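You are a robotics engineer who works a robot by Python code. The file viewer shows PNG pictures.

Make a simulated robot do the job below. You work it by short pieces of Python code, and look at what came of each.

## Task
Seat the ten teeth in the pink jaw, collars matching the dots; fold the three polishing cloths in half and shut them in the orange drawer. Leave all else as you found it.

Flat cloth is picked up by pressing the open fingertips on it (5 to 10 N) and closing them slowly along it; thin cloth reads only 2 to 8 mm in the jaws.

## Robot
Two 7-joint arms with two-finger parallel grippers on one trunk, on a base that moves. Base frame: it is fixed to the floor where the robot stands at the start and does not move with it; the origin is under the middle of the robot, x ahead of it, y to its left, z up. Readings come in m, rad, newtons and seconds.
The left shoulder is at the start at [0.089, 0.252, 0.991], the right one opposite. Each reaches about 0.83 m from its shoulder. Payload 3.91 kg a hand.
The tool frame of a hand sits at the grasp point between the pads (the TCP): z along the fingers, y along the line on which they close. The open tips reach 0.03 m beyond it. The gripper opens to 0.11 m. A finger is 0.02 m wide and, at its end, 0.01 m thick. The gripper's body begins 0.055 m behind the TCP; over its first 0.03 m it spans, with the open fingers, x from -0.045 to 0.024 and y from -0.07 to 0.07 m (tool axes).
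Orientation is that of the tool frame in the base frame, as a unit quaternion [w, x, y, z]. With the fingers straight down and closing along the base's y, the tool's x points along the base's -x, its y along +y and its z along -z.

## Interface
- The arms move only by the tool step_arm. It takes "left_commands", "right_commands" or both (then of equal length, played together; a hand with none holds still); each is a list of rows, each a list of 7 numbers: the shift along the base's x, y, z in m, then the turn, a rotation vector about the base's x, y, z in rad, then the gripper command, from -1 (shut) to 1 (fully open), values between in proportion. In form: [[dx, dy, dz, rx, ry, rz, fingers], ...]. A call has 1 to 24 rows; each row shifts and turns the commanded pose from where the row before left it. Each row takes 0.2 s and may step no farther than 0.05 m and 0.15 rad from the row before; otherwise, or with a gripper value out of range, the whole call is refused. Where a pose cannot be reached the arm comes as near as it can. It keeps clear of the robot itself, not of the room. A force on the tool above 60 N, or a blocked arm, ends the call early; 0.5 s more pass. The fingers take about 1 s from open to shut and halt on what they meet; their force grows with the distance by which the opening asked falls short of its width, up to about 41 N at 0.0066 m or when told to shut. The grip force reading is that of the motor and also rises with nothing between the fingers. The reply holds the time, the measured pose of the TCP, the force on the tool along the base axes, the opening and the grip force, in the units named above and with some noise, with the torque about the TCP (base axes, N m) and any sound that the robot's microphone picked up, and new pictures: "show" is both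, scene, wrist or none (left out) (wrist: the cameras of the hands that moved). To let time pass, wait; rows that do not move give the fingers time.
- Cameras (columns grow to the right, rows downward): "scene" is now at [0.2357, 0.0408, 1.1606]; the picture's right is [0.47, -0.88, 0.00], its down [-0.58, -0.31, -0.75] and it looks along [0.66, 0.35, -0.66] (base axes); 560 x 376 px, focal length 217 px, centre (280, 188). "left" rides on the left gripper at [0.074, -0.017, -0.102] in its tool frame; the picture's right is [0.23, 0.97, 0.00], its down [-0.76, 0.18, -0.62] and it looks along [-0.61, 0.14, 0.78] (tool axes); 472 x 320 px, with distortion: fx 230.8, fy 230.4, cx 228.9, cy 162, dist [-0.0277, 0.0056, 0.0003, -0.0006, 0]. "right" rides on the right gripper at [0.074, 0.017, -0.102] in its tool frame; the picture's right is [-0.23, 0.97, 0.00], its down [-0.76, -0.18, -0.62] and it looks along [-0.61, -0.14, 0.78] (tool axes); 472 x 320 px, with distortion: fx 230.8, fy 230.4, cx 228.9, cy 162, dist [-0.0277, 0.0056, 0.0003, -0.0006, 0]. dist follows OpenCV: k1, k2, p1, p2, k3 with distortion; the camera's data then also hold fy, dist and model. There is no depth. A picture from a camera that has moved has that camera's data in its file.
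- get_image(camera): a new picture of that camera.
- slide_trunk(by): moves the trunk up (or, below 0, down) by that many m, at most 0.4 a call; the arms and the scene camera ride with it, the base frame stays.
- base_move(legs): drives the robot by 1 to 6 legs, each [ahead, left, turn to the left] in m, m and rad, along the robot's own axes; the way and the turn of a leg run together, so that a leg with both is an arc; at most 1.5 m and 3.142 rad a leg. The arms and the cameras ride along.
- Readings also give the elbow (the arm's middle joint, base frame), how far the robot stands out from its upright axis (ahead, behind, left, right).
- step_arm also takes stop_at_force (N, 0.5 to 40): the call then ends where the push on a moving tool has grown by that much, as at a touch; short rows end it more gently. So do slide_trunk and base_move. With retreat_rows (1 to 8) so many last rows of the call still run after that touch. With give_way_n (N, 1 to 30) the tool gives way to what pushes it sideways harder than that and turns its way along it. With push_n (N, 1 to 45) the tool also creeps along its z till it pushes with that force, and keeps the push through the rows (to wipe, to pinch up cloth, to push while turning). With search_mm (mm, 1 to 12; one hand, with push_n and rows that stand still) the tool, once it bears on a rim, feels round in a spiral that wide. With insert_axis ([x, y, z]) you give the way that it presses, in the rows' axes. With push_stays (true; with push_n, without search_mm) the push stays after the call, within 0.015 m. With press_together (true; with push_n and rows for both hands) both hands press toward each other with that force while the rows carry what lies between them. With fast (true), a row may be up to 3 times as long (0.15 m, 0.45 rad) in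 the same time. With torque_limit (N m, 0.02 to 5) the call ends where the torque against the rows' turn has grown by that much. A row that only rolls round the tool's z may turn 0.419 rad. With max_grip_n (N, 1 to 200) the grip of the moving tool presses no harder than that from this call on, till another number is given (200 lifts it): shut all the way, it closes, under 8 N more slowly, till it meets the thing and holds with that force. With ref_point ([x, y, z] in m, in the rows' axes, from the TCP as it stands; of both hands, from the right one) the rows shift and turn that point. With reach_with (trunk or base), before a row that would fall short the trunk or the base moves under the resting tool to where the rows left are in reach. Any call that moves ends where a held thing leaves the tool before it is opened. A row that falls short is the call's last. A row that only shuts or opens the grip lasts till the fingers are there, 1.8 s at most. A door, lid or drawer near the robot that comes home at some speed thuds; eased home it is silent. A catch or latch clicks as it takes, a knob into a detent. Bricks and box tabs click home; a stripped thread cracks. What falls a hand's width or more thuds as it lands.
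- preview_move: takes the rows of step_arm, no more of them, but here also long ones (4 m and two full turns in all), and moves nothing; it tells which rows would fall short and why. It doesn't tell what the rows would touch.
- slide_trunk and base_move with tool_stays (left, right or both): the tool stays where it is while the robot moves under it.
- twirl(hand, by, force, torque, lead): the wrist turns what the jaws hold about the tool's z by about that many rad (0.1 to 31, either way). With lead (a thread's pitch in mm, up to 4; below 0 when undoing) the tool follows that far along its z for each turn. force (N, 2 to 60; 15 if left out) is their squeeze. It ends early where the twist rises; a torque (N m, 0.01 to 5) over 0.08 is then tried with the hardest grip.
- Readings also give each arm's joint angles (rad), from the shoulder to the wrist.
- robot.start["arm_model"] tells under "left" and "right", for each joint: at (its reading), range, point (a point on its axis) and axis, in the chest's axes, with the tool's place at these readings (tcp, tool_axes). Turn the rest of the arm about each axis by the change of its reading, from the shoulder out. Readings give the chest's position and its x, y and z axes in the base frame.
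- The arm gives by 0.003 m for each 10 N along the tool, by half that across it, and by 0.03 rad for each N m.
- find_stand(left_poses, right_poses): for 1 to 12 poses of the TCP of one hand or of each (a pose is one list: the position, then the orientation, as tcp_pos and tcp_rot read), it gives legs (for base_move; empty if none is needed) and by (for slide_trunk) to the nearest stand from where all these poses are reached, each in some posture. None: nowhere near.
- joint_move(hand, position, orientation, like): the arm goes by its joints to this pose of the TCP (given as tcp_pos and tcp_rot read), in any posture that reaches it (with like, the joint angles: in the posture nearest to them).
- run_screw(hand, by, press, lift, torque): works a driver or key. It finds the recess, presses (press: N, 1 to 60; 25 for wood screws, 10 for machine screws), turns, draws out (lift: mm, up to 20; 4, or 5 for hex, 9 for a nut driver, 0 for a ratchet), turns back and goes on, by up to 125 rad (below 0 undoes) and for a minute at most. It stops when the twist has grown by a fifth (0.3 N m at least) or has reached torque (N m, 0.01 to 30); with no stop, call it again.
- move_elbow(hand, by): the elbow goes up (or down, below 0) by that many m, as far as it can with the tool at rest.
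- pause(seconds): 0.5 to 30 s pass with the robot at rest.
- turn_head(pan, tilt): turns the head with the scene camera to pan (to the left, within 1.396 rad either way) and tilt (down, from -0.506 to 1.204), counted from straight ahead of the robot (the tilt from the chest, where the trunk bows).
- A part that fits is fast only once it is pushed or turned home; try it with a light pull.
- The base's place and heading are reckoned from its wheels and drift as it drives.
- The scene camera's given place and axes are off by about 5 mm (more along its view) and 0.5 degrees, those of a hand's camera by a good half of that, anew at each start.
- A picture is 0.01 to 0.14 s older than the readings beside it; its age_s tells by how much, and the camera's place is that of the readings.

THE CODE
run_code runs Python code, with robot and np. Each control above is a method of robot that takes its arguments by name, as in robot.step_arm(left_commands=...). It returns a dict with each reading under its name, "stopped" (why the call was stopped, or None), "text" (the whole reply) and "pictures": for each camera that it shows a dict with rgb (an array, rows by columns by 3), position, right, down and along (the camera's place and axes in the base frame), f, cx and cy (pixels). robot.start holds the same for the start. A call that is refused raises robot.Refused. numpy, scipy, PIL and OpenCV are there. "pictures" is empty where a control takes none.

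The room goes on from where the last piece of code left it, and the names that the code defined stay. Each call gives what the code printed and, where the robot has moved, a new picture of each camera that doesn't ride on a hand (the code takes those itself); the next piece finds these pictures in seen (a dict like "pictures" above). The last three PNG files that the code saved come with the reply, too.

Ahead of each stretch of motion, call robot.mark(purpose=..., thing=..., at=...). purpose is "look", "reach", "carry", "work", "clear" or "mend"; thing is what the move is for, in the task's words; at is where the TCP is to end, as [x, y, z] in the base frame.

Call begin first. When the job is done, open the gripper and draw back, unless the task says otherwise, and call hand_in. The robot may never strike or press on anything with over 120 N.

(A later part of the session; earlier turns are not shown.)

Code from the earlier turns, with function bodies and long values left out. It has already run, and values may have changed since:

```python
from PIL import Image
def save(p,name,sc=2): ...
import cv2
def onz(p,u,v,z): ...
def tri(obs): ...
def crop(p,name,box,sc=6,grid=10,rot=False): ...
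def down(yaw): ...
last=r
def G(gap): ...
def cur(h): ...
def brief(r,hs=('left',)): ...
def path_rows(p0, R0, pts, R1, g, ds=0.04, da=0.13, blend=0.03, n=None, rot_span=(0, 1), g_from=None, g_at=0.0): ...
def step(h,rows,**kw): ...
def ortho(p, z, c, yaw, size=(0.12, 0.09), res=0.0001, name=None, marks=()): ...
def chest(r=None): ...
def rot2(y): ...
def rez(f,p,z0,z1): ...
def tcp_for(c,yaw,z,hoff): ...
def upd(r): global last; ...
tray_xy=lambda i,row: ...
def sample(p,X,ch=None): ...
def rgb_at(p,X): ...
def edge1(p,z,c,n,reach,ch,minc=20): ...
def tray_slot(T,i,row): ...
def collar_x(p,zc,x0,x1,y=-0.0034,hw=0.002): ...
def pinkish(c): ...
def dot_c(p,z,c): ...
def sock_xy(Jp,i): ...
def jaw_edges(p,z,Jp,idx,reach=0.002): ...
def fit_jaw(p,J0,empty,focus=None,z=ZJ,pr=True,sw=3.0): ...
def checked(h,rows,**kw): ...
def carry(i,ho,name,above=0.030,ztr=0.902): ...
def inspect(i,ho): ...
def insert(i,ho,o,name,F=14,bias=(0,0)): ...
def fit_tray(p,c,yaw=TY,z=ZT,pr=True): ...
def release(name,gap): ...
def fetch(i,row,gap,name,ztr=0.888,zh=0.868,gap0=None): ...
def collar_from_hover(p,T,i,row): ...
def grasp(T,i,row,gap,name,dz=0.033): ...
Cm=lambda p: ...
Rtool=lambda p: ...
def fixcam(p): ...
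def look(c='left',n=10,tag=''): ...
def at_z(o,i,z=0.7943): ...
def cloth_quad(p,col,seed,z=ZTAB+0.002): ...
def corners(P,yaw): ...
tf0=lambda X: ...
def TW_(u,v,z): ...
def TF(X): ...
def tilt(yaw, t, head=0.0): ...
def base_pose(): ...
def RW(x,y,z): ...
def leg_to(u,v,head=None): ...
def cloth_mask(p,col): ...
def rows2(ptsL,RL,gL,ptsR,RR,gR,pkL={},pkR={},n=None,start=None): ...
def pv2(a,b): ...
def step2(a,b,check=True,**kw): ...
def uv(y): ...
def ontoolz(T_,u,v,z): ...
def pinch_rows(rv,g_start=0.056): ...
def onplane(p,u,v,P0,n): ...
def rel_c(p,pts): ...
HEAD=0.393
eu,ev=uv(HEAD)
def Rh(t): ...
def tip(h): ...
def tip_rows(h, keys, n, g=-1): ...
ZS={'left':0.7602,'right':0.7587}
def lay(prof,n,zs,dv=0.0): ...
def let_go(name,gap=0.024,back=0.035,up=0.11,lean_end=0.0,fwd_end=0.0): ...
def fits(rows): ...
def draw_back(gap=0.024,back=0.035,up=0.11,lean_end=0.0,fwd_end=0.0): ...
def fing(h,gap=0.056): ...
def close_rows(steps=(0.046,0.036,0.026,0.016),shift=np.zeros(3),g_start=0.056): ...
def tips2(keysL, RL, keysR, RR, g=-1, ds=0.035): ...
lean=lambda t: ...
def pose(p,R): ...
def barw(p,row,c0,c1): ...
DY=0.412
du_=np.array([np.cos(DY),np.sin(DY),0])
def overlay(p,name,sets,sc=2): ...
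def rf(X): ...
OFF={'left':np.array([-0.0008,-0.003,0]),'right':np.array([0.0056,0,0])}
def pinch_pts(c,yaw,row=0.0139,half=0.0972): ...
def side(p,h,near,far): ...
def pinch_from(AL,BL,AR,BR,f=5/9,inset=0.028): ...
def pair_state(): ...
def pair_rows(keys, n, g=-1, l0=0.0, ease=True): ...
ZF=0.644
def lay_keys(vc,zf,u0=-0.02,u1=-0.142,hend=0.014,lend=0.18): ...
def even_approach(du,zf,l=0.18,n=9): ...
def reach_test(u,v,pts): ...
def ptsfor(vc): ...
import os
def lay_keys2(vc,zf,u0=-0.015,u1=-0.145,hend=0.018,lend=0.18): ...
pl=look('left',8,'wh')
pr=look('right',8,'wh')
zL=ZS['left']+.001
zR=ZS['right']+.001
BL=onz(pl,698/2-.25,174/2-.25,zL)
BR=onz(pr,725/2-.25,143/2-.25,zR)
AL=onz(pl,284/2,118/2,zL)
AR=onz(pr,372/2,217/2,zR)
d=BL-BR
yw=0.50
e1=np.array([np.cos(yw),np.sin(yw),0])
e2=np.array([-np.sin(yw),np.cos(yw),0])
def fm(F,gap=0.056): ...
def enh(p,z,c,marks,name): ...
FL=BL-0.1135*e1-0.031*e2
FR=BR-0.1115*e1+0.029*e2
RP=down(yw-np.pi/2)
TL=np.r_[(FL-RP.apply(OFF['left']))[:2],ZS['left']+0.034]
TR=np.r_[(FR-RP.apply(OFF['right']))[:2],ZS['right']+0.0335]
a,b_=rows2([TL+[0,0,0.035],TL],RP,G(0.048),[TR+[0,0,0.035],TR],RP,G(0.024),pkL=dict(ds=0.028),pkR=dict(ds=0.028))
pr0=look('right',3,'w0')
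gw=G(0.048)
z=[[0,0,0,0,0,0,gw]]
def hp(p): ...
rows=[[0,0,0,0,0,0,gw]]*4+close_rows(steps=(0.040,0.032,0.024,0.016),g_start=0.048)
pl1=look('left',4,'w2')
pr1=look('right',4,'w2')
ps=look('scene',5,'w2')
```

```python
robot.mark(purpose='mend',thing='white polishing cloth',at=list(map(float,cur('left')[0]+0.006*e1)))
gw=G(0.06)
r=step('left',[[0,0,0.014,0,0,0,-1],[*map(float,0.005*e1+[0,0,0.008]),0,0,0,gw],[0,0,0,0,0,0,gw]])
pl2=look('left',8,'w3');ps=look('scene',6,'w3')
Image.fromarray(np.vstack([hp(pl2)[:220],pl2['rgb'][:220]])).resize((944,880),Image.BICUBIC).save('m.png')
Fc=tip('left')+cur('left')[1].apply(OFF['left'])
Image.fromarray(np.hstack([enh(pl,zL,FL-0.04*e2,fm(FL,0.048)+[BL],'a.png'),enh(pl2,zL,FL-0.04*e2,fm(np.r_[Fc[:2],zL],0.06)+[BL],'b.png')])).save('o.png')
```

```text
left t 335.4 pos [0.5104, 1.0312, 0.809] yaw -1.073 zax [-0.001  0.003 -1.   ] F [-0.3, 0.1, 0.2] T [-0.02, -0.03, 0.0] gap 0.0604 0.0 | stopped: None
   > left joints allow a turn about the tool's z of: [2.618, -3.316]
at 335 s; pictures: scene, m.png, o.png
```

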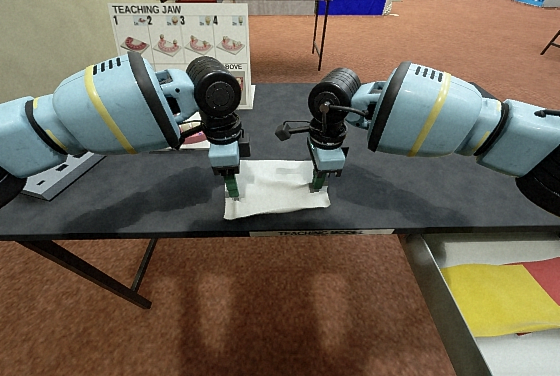

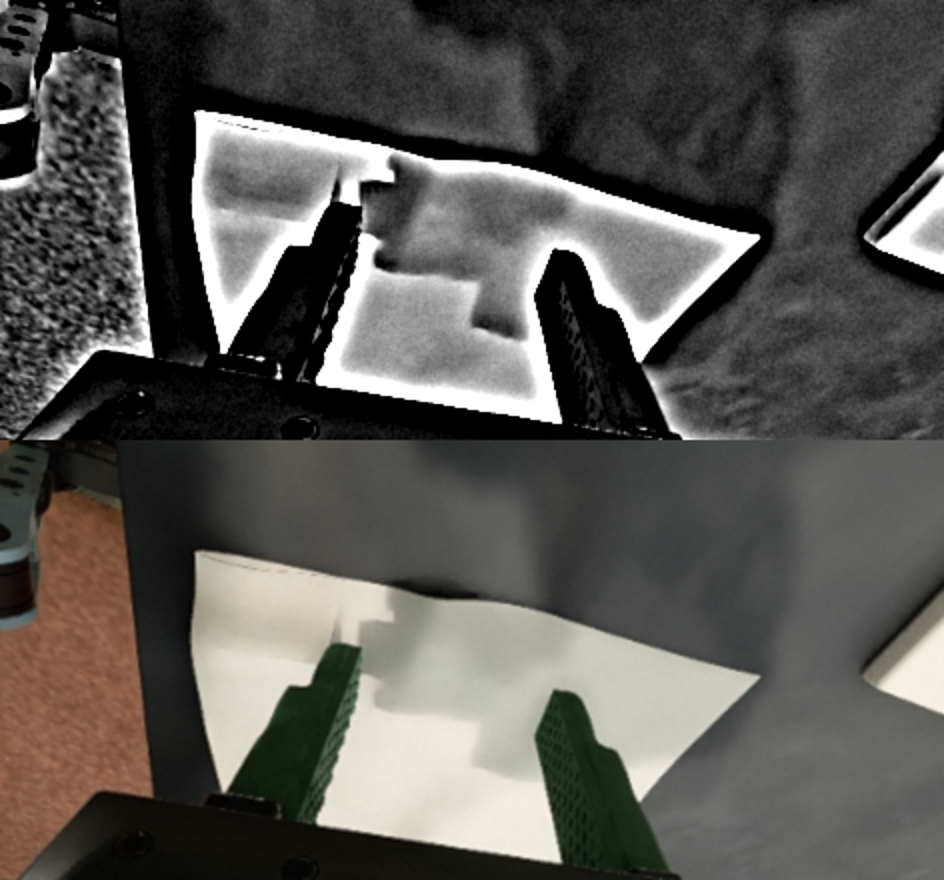

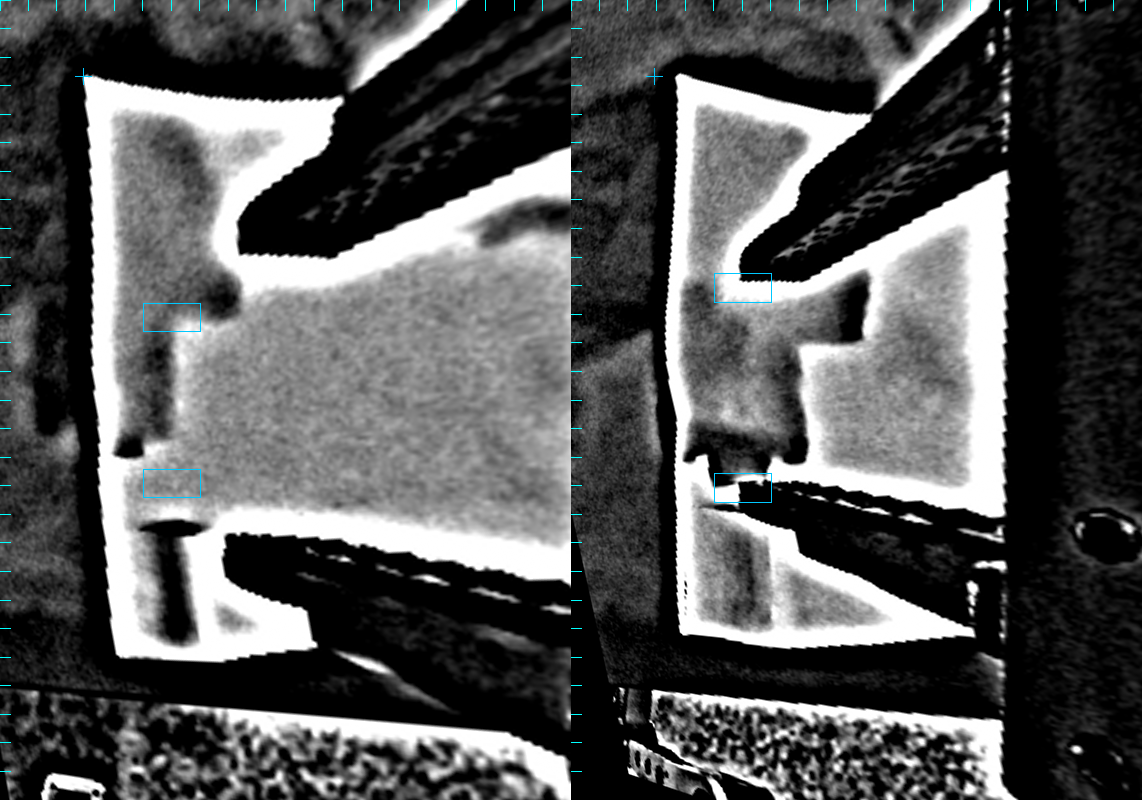

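```python
B2=onz(pl2,761/2-.25,236/2-.25,zL);print(TF(B2),(B2-BL)@e1,(B2-BL)@e2)
H=onz(pl2,440/2,158/2,zL+0.011);print('hump',(B2-H)@e1,(B2-H)@e2)
FL2=B2-0.1175*e1-0.026*e2
TL=np.r_[(FL2-RP.apply(OFF['left']))[:2],ZS['left']+0.036];print((TL-cur('left')[0]).round(4))
gw=G(0.05)
robot.mark(purpose='mend',thing='white polishing cloth',at=list(map(float,TL)))
p0,R0=cur('left');r=step('left',path_rows(p0,R0,[TL+[0,0,0.008],TL],RP,gw,n=3))
rows=[[0,0,0,0,0,0,gw]]*5+close_rows(steps=(0.042,0.034,0.025,0.016),g_start=0.05)
r=step('left',rows,push_n=7)
pl1=look('left',4,'w4');pr1=look('right',4,'w4');ps=look('scene',5,'w4')
Image.fromarray(np.vstack([np.hstack([hp(pl1),hp(pr1)])[:220],np.hstack([pl1['rgb'],pr1['rgb']])[:220]])).resize((1510,704),Image.BICUBIC).save('m.png')
ortho(ps,0.762,TW_(0.14,0.81,0),yw,size=(0.34,0.28),res=0.0004,name='o.png',marks=[BL,BR])
```

```text
[0.2209 0.9296 0.7612] 0.0008530391368463748 -0.008045893492364375
hump 0.1200816066577876 -0.004360597227220371
[-0.0051 -0.0062 -0.0128]
left t 336.3 pos [0.5054, 1.0253, 0.796] yaw -1.066 zax [ 0.002 -0.001 -1.   ] F [-0.1, 0.0, 0.2] T [0.0, 0.0, 0.01] gap 0.0505 0.1 | stopped: None
   > left joints allow a turn about the tool's z of: [2.618, -3.316]
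left t 339.9 pos [0.5055, 1.0247, 0.79] yaw -1.066 zax [-0.001 -0.002 -1.   ] F [0.4, 0.8, 5.7] T [0.01, 0.0, -0.01] gap 0.0019 41.0 | stopped: None
   > left joints allow a turn about the tool's z of: [2.618, -3.316]
at 340 s; pictures: scene, m.png, o.png
```

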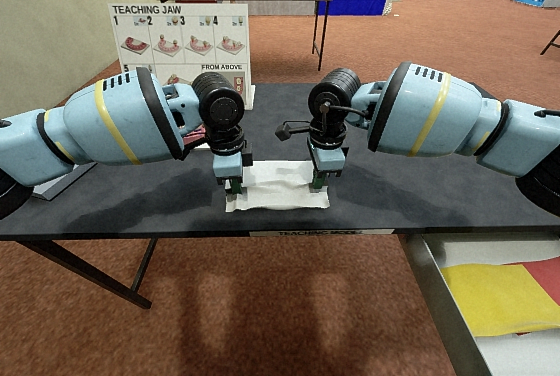

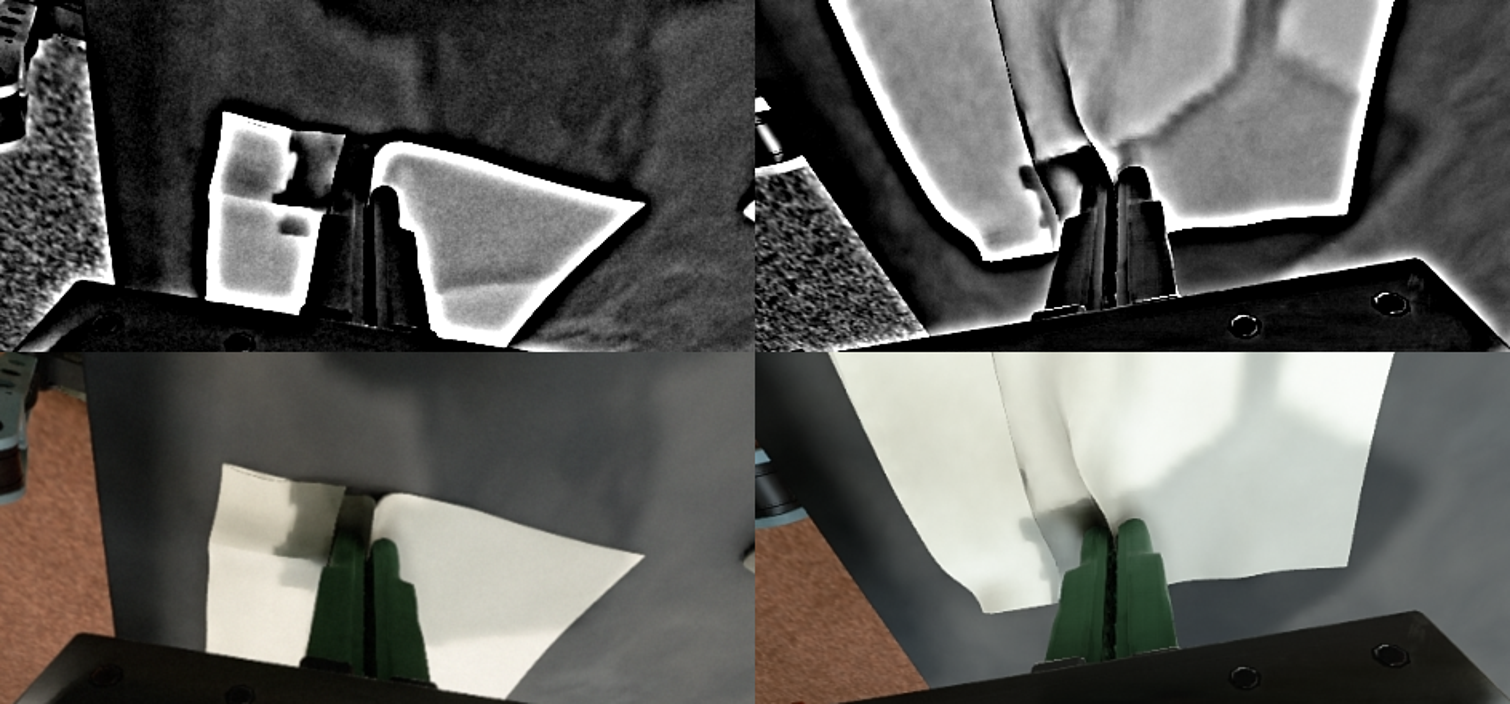

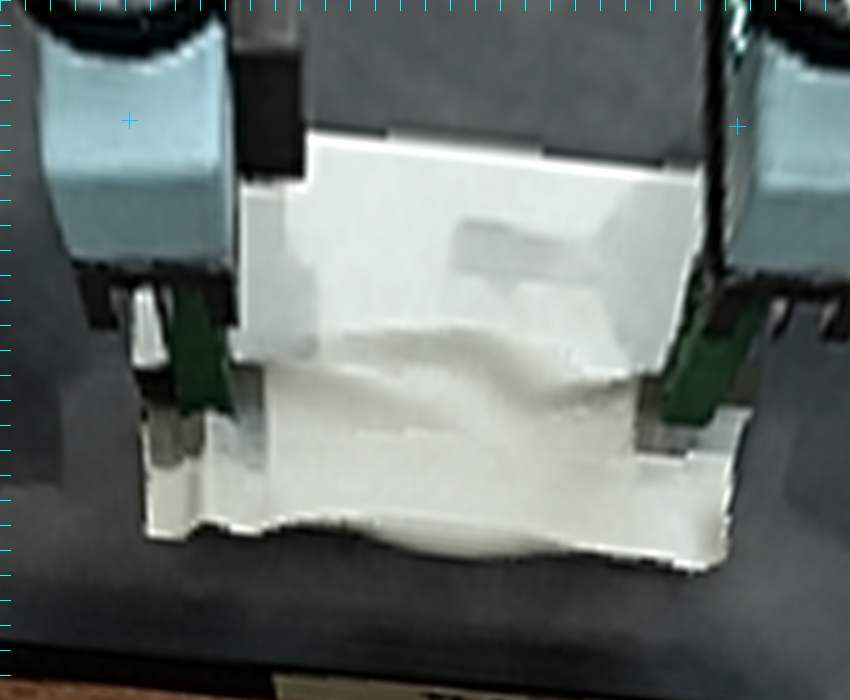

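```python
B3=onz(pl1,645/1.6-.2,203/1.6-.2,zL);BR3=onz(pr1,(1347-755)/1.6,215/1.6,zR)
FcL=tip('left')+cur('left')[1].apply(OFF['left']);FcR=tip('right')+cur('right')[1].apply(OFF['right'])
print('left far corner from pinch',(B3-FcL)@e1,(B3-FcL)@e2,'draw-in',(B3-B2)@e1)
print('right far corner from pinch',(BR3-FcR)@e1,(BR3-FcR)@e2,'draw-in',(BR3-BR)@e1)
N3=onz(pl1,223/1.6,111/1.6,zL+0.002);N2=onz(pl2,196/2,110/2,zL+0.002);print('near crease from pinch',(N3-FcL)@e1,'draw-in',(N3-N2)@e1)
crop(pl1,'c.png',(120,50,300,170),6);crop(ps,'c2.png',(210,145,345,225),8)
```

```text
left far corner from pinch 0.11237364235971684 0.028047675405813238 draw-in -0.00517259243351858
right far corner from pinch 0.09131968309256461 -0.032584022632111874 draw-in -0.019969362104801974
near crease from pinch -0.054634509387953896 draw-in 0.02245052946753233
at 340 s; pictures: c.png, c2.png
```

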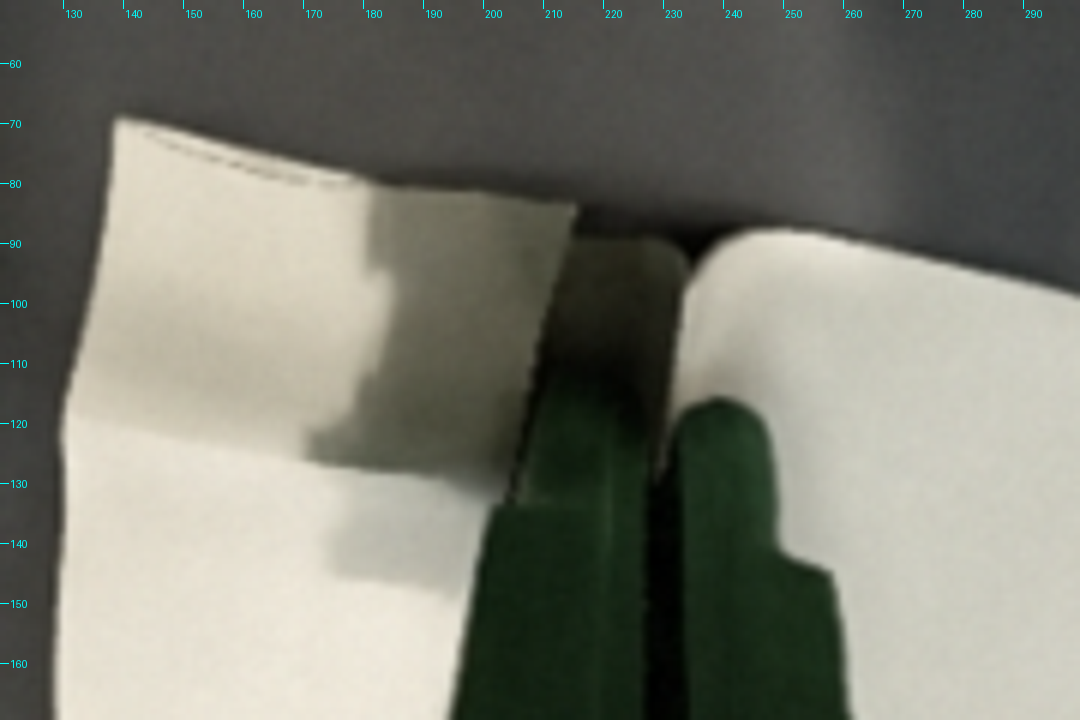

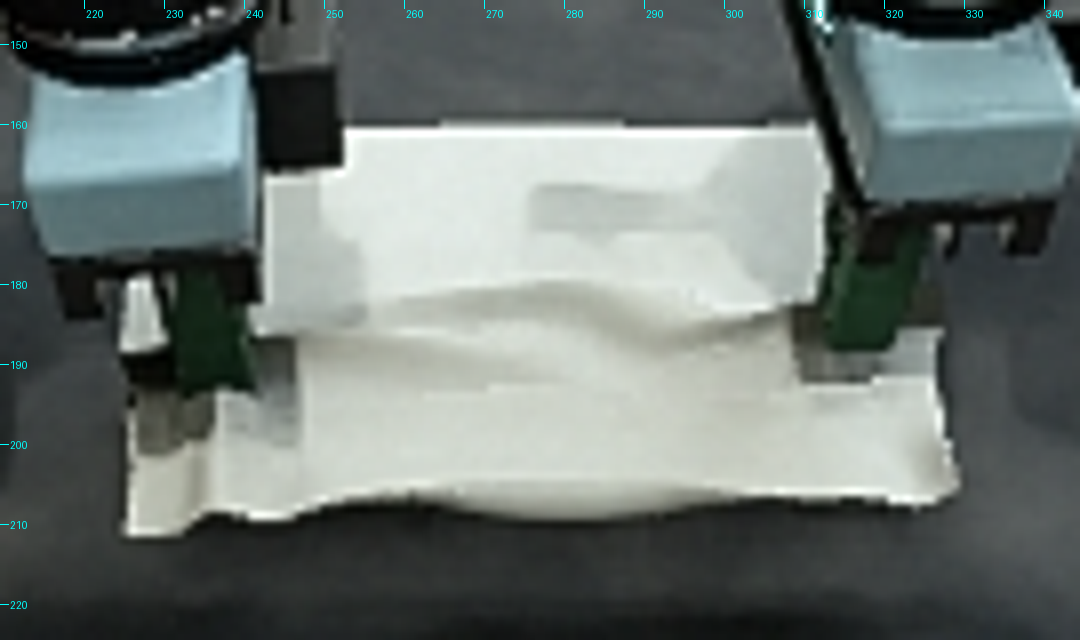

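```python
m,yaw=pair_state();print(TF(m),yaw,TF(tip('left')),TF(tip('right')))
dd=tip('left')-tip('right');print('line yaw',np.arctan2(dd[1],dd[0])-np.pi/2,np.linalg.norm(dd))
b,h=base_pose()
k1=[(m+[0,0,0.07],yaw,0),(m+[0,0,0.135]-0.01*eu,yaw-0.01,0),(TW_(0.06,0.795,0.925),0.44,0),(TW_(0.02,0.785,0.925),DY,0)]
robot.mark(purpose='carry',thing='white polishing cloth',at=list(map(float,TW_(-0.145,0.28-0.09,ZF+0.06))))
a,b_=pair_rows(k1,11);r=step2(a,b_)
ps=look('scene',4,'hang');pl=look('left',3,'hang');pr=look('right',3,'hang');crop(ps,'c.png',(180,110,400,270),5)
Image.fromarray(np.hstack([pl['rgb'],pr['rgb']])).resize((1416,480)).save('m.png');print(TF(tip('left')),TF(tip('right')))
```

```text
[0.1195 0.7995 0.7597] 0.5002493272249118 [0.1097 0.8921 0.76  ] [0.1292 0.7068 0.7594]
line yaw 0.49988300468786306 0.1863591332587664
left t 342.6 pos [0.4276, 0.977, 0.9524] yaw -1.158 zax [ 0.001  0.002 -1.   ] F [0.3, 0.0, 0.5] T [-0.01, 0.05, 0.02] gap 0.0019 40.7 | stopped: None
right t 342.6 pos [0.5018, 0.8059, 0.9507] yaw -1.155 zax [-0.011 -0.002 -1.   ] F [0.3, 0.0, 0.2] T [0.02, 0.04, 0.0] gap 0.0019 41.1 | stopped: None
   > left joints allow a turn about the tool's z of: [2.793, -3.316]
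   > right joints allow a turn about the tool's z of: [3.491, -2.793]
[0.0196 0.8781 0.9224] [0.0218 0.6917 0.9207]
at 344 s; pictures: scene, c.png, m.png
```

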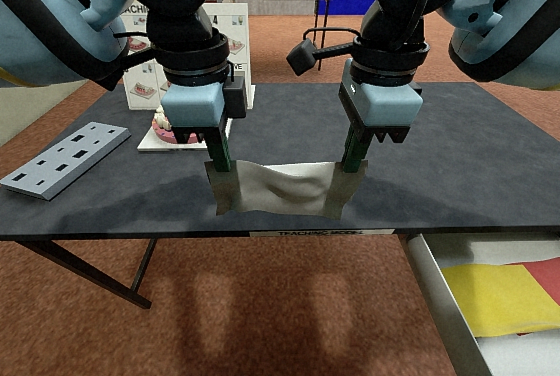

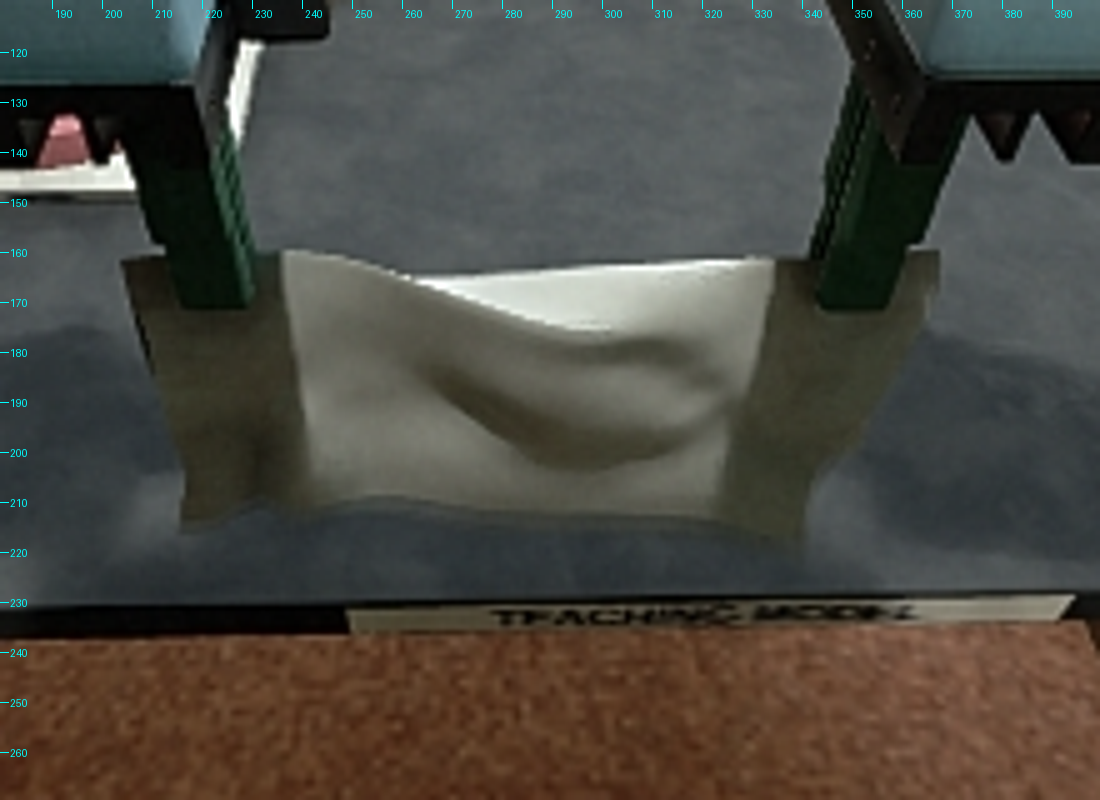

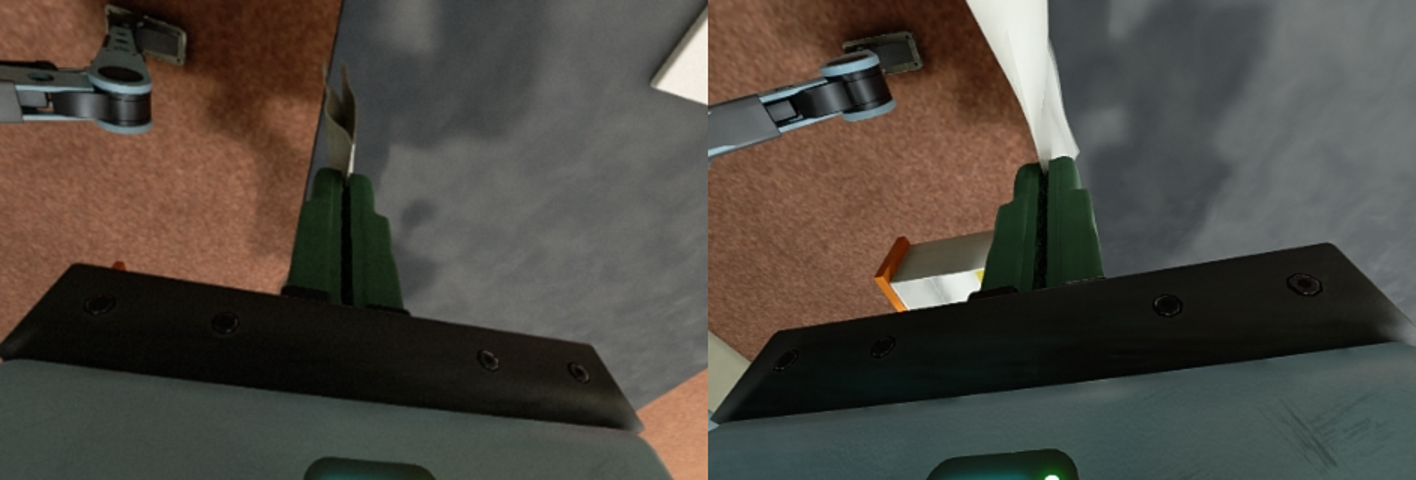

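```python
tl,tr=tip('left'),tip('right');P0=(tl+tr)/2
for nm,px in[('near bottom L',(216,216)),('near bottom R',(340,219)),('near bottom mid',(280,211.5)),('crest L',(204,162)),('crest R',(367,160)),('tip L',(222,171)),('tip R',(350,171.5))]:
    print(nm,[TF(onplane(ps,*px,P0+d*du_,du_)).round(3) for d in(0,-0.01)])
crop(pl,'c.png',(195,25,260,130),9);crop(pr,'c2.png',(160,0,270,130),7)
X,e=tri([(ps,216,216),(pl,326/1.5,60/1.5)]);print('near L',TF(X).round(4),e)
X,e=tri([(ps,216,216),(pl,345/1.5,62/1.5)]);print('alt',TF(X).round(4),e)
q=dict(ps);f=ps['f32'];crop(np.clip((f-25)*2.6,0,255).astype(np.uint8),'c3.png',(195,150,380,235),6)
```

```text
near bottom L [array([0.018, 0.918, 0.798]), array([0.009, 0.913, 0.813])]
near bottom R [array([0.023, 0.671, 0.779]), array([0.013, 0.676, 0.795])]
near bottom mid [array([0.021, 0.793, 0.809]), array([0.011, 0.793, 0.824])]
crest L [array([0.019, 0.905, 0.939]), array([0.009, 0.9  , 0.947])]
crest R [array([0.023, 0.664, 0.938]), array([0.013, 0.669, 0.947])]
tip L [array([0.019, 0.882, 0.92 ]), array([0.009, 0.879, 0.929])]
tip R [array([0.022, 0.683, 0.914]), array([0.012, 0.688, 0.924])]
near L [-0.0004  0.9083  0.8263] [0.0002, 0.0002]
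alt [0.0095 0.9102 0.8149] [0.0032, 0.0032]
at 344 s; pictures: c.png, c2.png, c3.png
```

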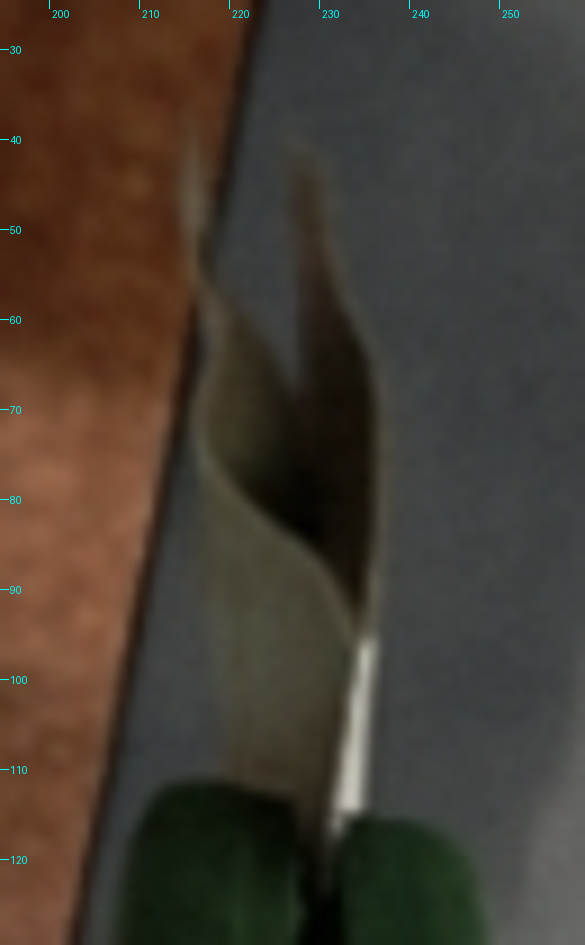

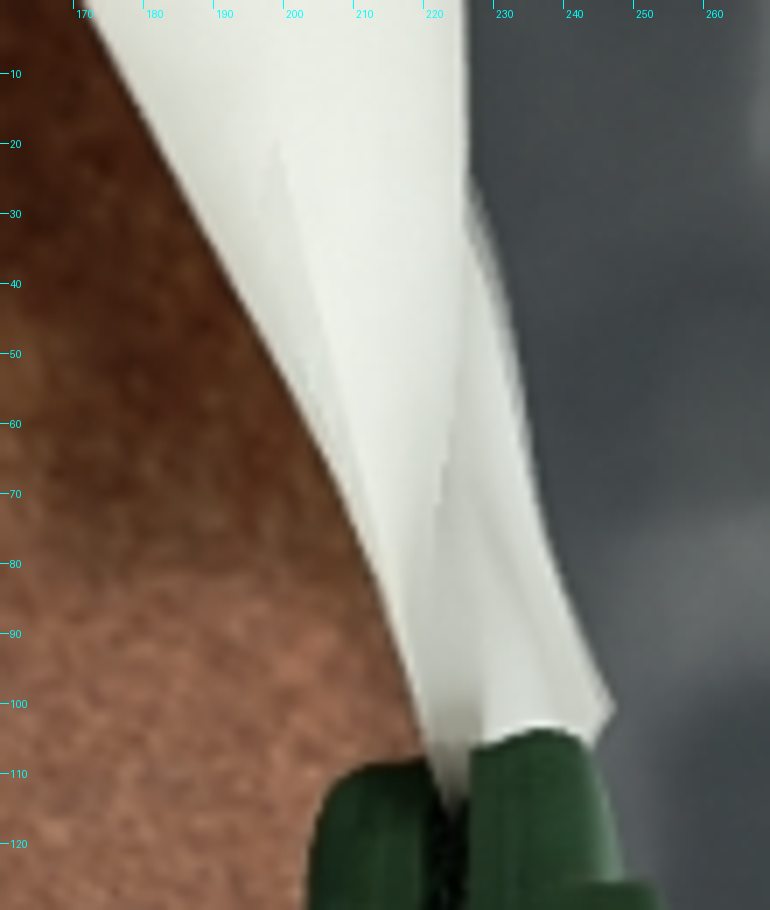

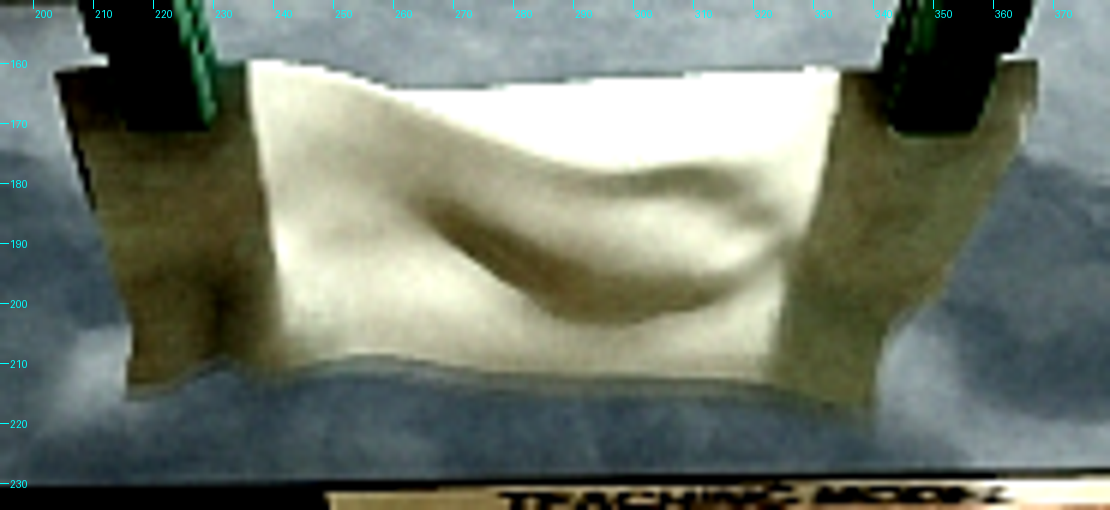

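```python
robot.mark(purpose='carry',thing='white polishing cloth',at=list(map(float,TW_(-0.18,0.28-0.093,ZF+0.052))))
leg=leg_to(-0.53,0.285,HEAD+0.003);print(leg)
r=upd(robot.base_move(legs=[leg]));brief(r,('left','right'))
b,h=base_pose();print(TF(np.r_[b,0]),h,TF(tip('left')),TF(tip('right')))
ps=look('scene',6,'hang2');pl=look('left',4,'hang2');pr=look('right',4,'hang2');save(ps,'s.png')
Image.fromarray(np.hstack([pl['rgb'],pr['rgb']])).resize((1416,480)).save('m.png')
```

```text
[-0.06708038973408292, -0.5093750782570835, 0.005447349061495466]
left t 349.2 pos [0.5595, 0.4857, 0.9527] yaw -1.158 zax [ 0.001  0.002 -1.   ] F [0.5, -0.1, 0.4] T [0.0, 0.07, 0.03] gap 0.0019 40.8 | stopped: None
right t 349.2 pos [0.6339, 0.3144, 0.9502] yaw -1.152 zax [-0.011 -0.002 -1.   ] F [0.1, 0.0, 0.0] T [0.01, 0.01, 0.01] gap 0.0019 40.8 | stopped: None
[-0.5274  0.2908  0.    ] 0.3921680891468462 [-0.0478  0.3739  0.9227] [-0.0454  0.1872  0.9202]
at 349 s; pictures: scene, s.png, m.png
```

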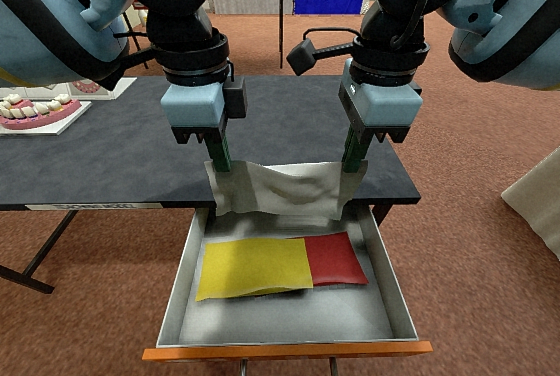

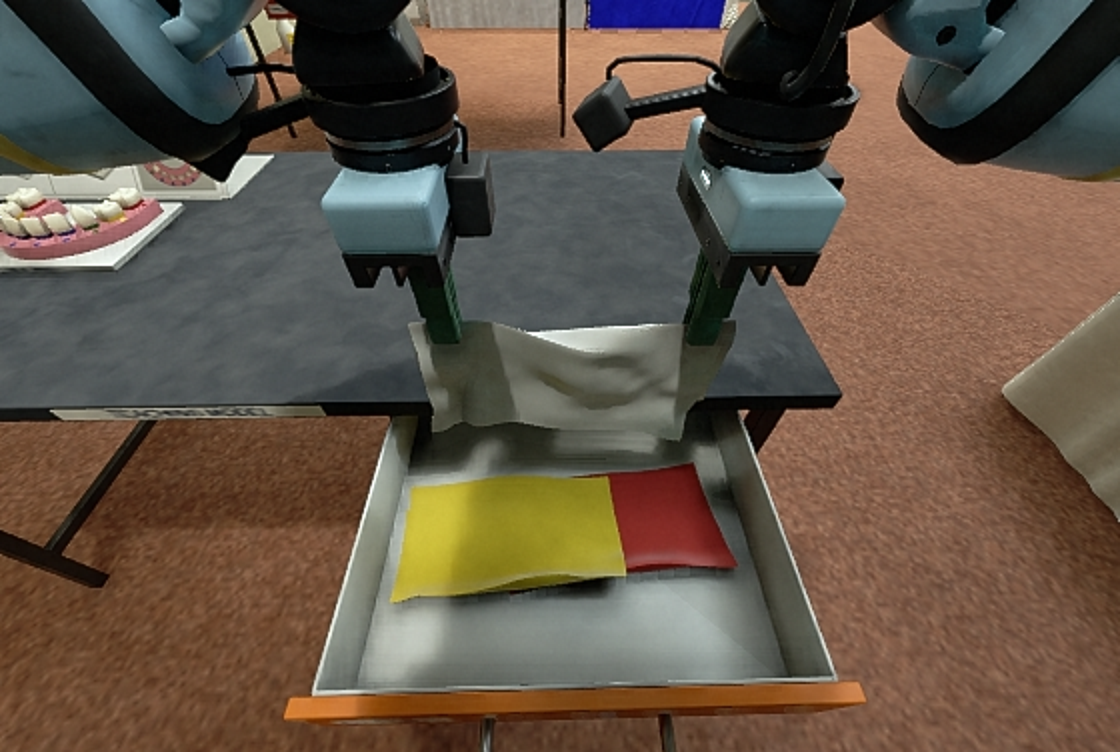

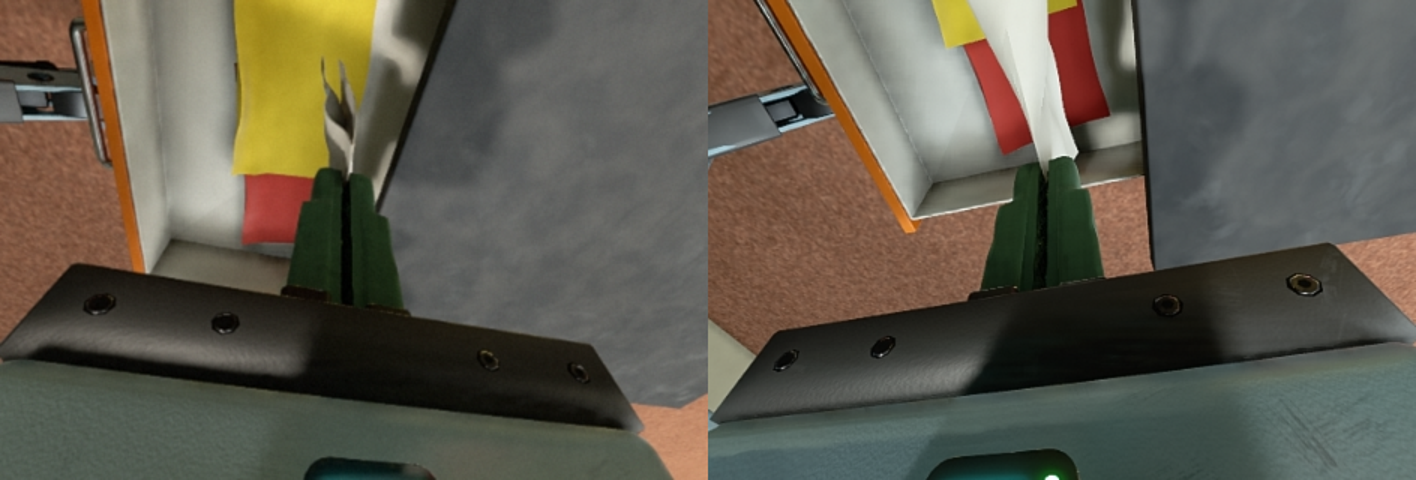

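```python
print('front inner',[TF(onz(ps,*px,0.728)).round(3) for px in[(158,347.5),(416,341)]],'table edge',TF(onz(ps,280,201,0.759)).round(3),'yellow crease',TF(onz(ps,196,301,0.648)).round(3),TF(onz(ps,313,288,0.655)).round(3))
VC=0.28;zf=ZF+0.006
keys=[(TW_(-0.036,VC,0.86),DY,0),(TW_(-0.032,VC,zf+0.142),DY,0),(TW_(-0.052,VC,zf+0.113),DY,0),(TW_(-0.09,VC,zf+0.088),DY,0.02),(TW_(-0.13,VC,zf+0.06),DY,0.05),(TW_(-0.178,VC,zf+0.018),DY,0.08)]
a,b_=pair_rows(keys,21);r=step2(a,b_)
ps=look('scene',5,'laid');pl=look('left',4,'laid');pr=look('right',4,'laid');save(ps,'s.png')
Image.fromarray(np.hstack([pl['rgb'],pr['rgb']])).resize((1416,480)).save('m.png');print(TF(pair_state()[0]),last['left_joint angles'],last['right_joint angles'])
ortho(ps,0.655,TW_(-0.10,0.28,0),DY,size=(0.44,0.26),res=0.0004,name='o.png')
```

```text
front inner [array([-0.25 ,  0.483,  0.728]), array([-0.243,  0.07 ,  0.728])] table edge [0.018 0.289 0.759] yellow crease [-0.163  0.468  0.648] [-0.14   0.217  0.655]
left t 353.9 pos [0.436, 0.4338, 0.6997] yaw -1.159 zax [ 0.072  0.029 -0.997] F [0.4, 0.2, 0.5] T [-0.03, 0.07, 0.03] gap 0.0019 41.1 | stopped: None
right t 353.9 pos [0.5094, 0.2623, 0.6968] yaw -1.156 zax [ 0.072  0.03  -0.997] F [0.1, 0.0, 0.3] T [0.01, 0.03, 0.02] gap 0.0019 41.2 | stopped: None
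   > left joints allow a turn about the tool's z of: [3.491, -2.967]
   > right joints allow a turn about the tool's z of: [2.967, -3.665]
[-0.1786  0.2802  0.6683] [2.005, 0.497, -1.778, 2.316, 1.166, -1.492, 0.309] [1.991, 0.564, -1.777, 2.339, -1.993, 1.489, 0.227]
at 354 s; pictures: scene, s.png, m.png, o.png
```

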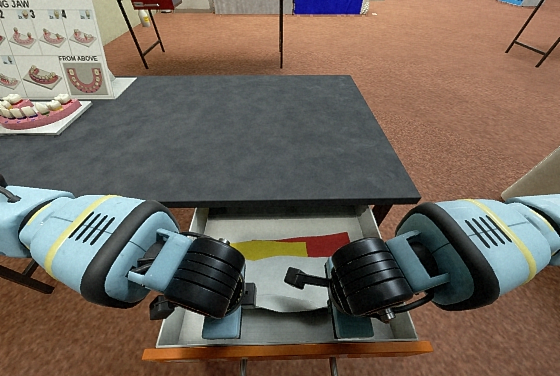

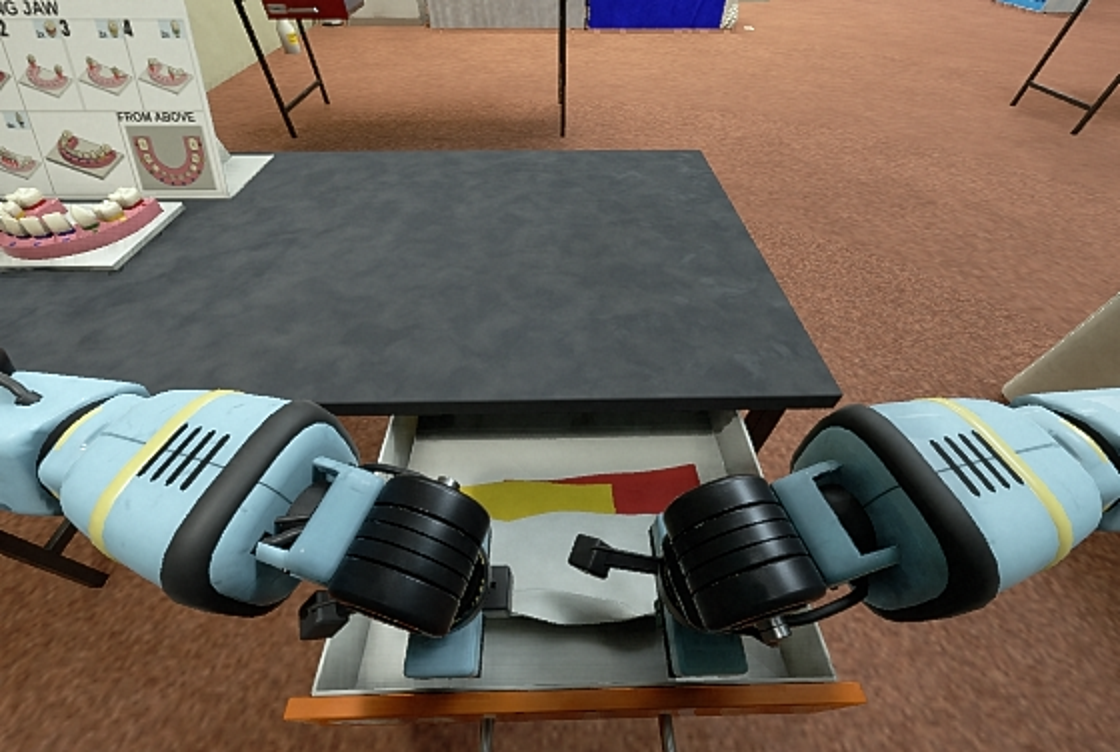

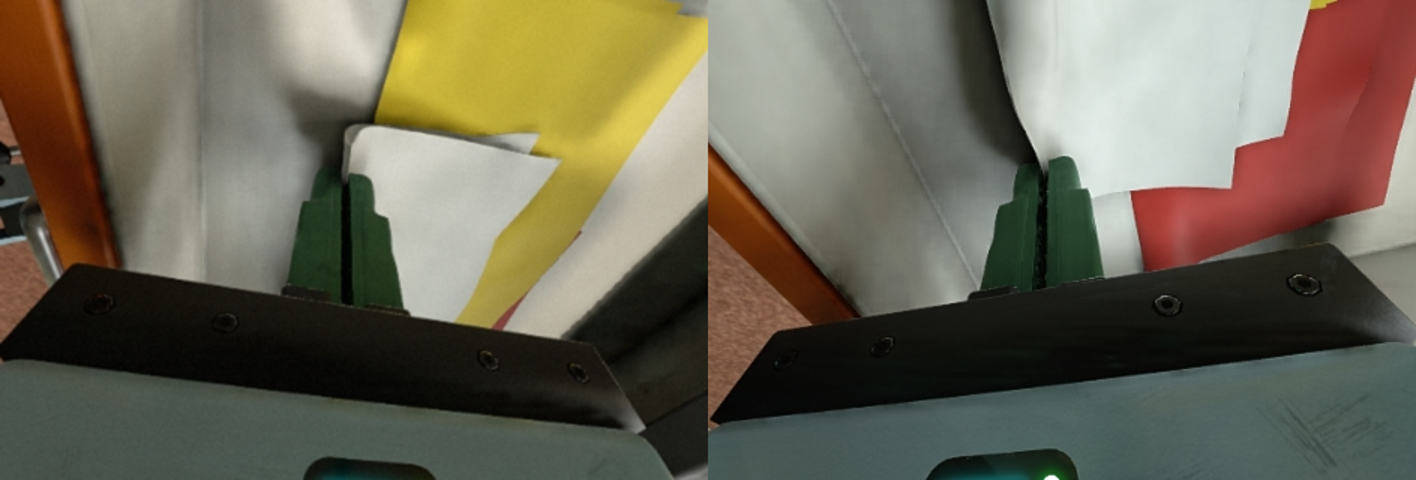

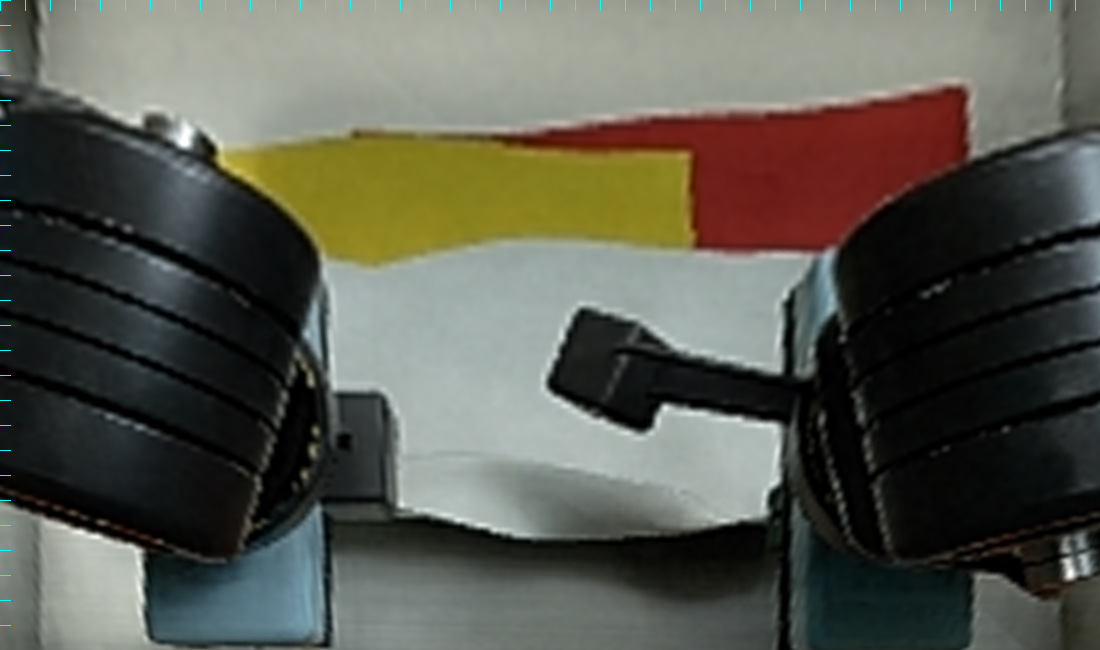

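```python
Lb=onz(pl,538/1.5,133/1.5,0.653);Lt=onz(pl,560/1.5,158/1.5,0.657);Rt=onz(pr,524/1.5,187/1.5,0.656);Rb=onz(pr,575/1.5,137/1.5,0.652)
print('left bottom/top',TF(Lb).round(4),TF(Lt).round(4),np.linalg.norm((Lb-Lt)[:2]))
print('right bottom/top',TF(Rb).round(4),TF(Rt).round(4),np.linalg.norm((Rb-Rt)[:2]))
print(TF(tip('left')),TF(tip('right')))
def ort(p,c,name):
    q=dict(p);f=p['f32'];q['f32']=np.clip(f+(f-cv2.GaussianBlur(f,(0,0),4))*2.0,0,255).astype(np.float32)
    ortho(q,0.655,c,DY,size=(0.2,0.24),res=0.00033,name=name);im=np.array(Image.open(name));os.remove(name);return im
Image.fromarray(np.hstack([ort(pl,TW_(-0.11,0.38,0),'a.png'),ort(pr,TW_(-0.11,0.18,0),'b.png')])).save('m.png')
```

```text
left bottom/top [-0.0962  0.4116  0.653 ] [-0.081   0.4041  0.657 ] 0.016988586451987482
right bottom/top [-0.0673  0.1797  0.652 ] [-0.0913  0.1607  0.656 ] 0.030578649598504787
[-0.1794  0.3735  0.6698] [-0.1777  0.187   0.6669]
at 354 s; pictures: m.png
```

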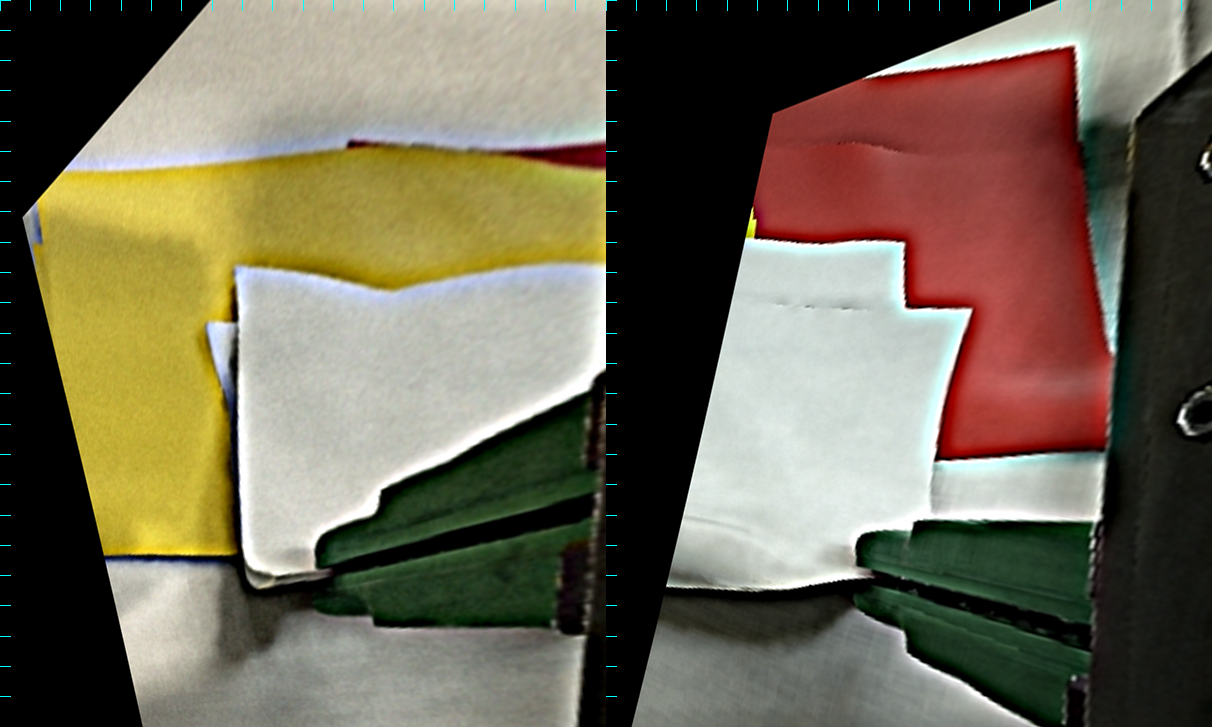

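```python
gq=G(0.03)
kL=[cur('left')[0]+[0,0,0.07],RW(0.44,0.21,0.88)];kR=[cur('right')[0]+[0,0,0.07],RW(0.45,-0.17,0.86)]
pk=dict(rot_span=(0.3,1),blend=0.04,ds=0.045)
a,b_=rows2(kL,Rh(0),gq,kR,Rh(0.2),gq,pkL=pk,pkR=pk);print(len(a),pv2(a,b_))
robot.mark(purpose='clear',thing='white polishing cloth',at=list(map(float,kR[-1])))
z=[[0,0,0,0,0,0,gq]];r=step2(z,z,check=False)
r=step2(a,b_)
psw=look('scene',8,'all_in');pl=look('left',4,'all');pr=look('right',4,'all')
ortho(psw,0.655,TW_(-0.11,0.28,0),DY,size=(0.46,0.30),res=0.0004,name='o.png');crop(psw,'c.png',(170,215,400,355),5)
Image.fromarray(np.hstack([pl['rgb'],pr['rgb']])).resize((1416,480)).save('m.png')
```

```text
8 every row is in reach
left t 354.7 pos [0.4359, 0.4337, 0.6997] yaw -1.159 zax [ 0.072  0.029 -0.997] F [0.3, 0.0, 0.6] T [0.0, 0.04, 0.01] gap 0.0296 0.0 | stopped: None
right t 354.7 pos [0.5094, 0.2622, 0.6968] yaw -1.156 zax [ 0.072  0.03  -0.997] F [0.2, -0.1, 0.3] T [0.02, 0.03, 0.01] gap 0.03 0.1 | stopped: None
   > left joints allow a turn about the tool's z of: [3.491, -2.967]
   > right joints allow a turn about the tool's z of: [2.967, -3.665]
left t 357.5 pos [0.4752, 0.5868, 0.8798] yaw -1.181 zax [-0.002  0.001 -1.   ] F [-0.2, -0.2, 0.5] T [0.03, -0.02, -0.01] gap 0.0296 0.1 | stopped: None
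right t 357.5 pos [0.63, 0.2397, 0.8594] yaw -1.180 zax [ 0.186  0.081 -0.979] F [0.4, -0.4, 0.0] T [0.07, 0.06, 0.01] gap 0.03 0.0 | stopped: None
   > left joints allow a turn about the tool's z of: [2.618, -3.316]
   > right joints allow a turn about the tool's z of: [3.142, -2.793]
at 358 s; pictures: scene, o.png, c.png, m.png
```

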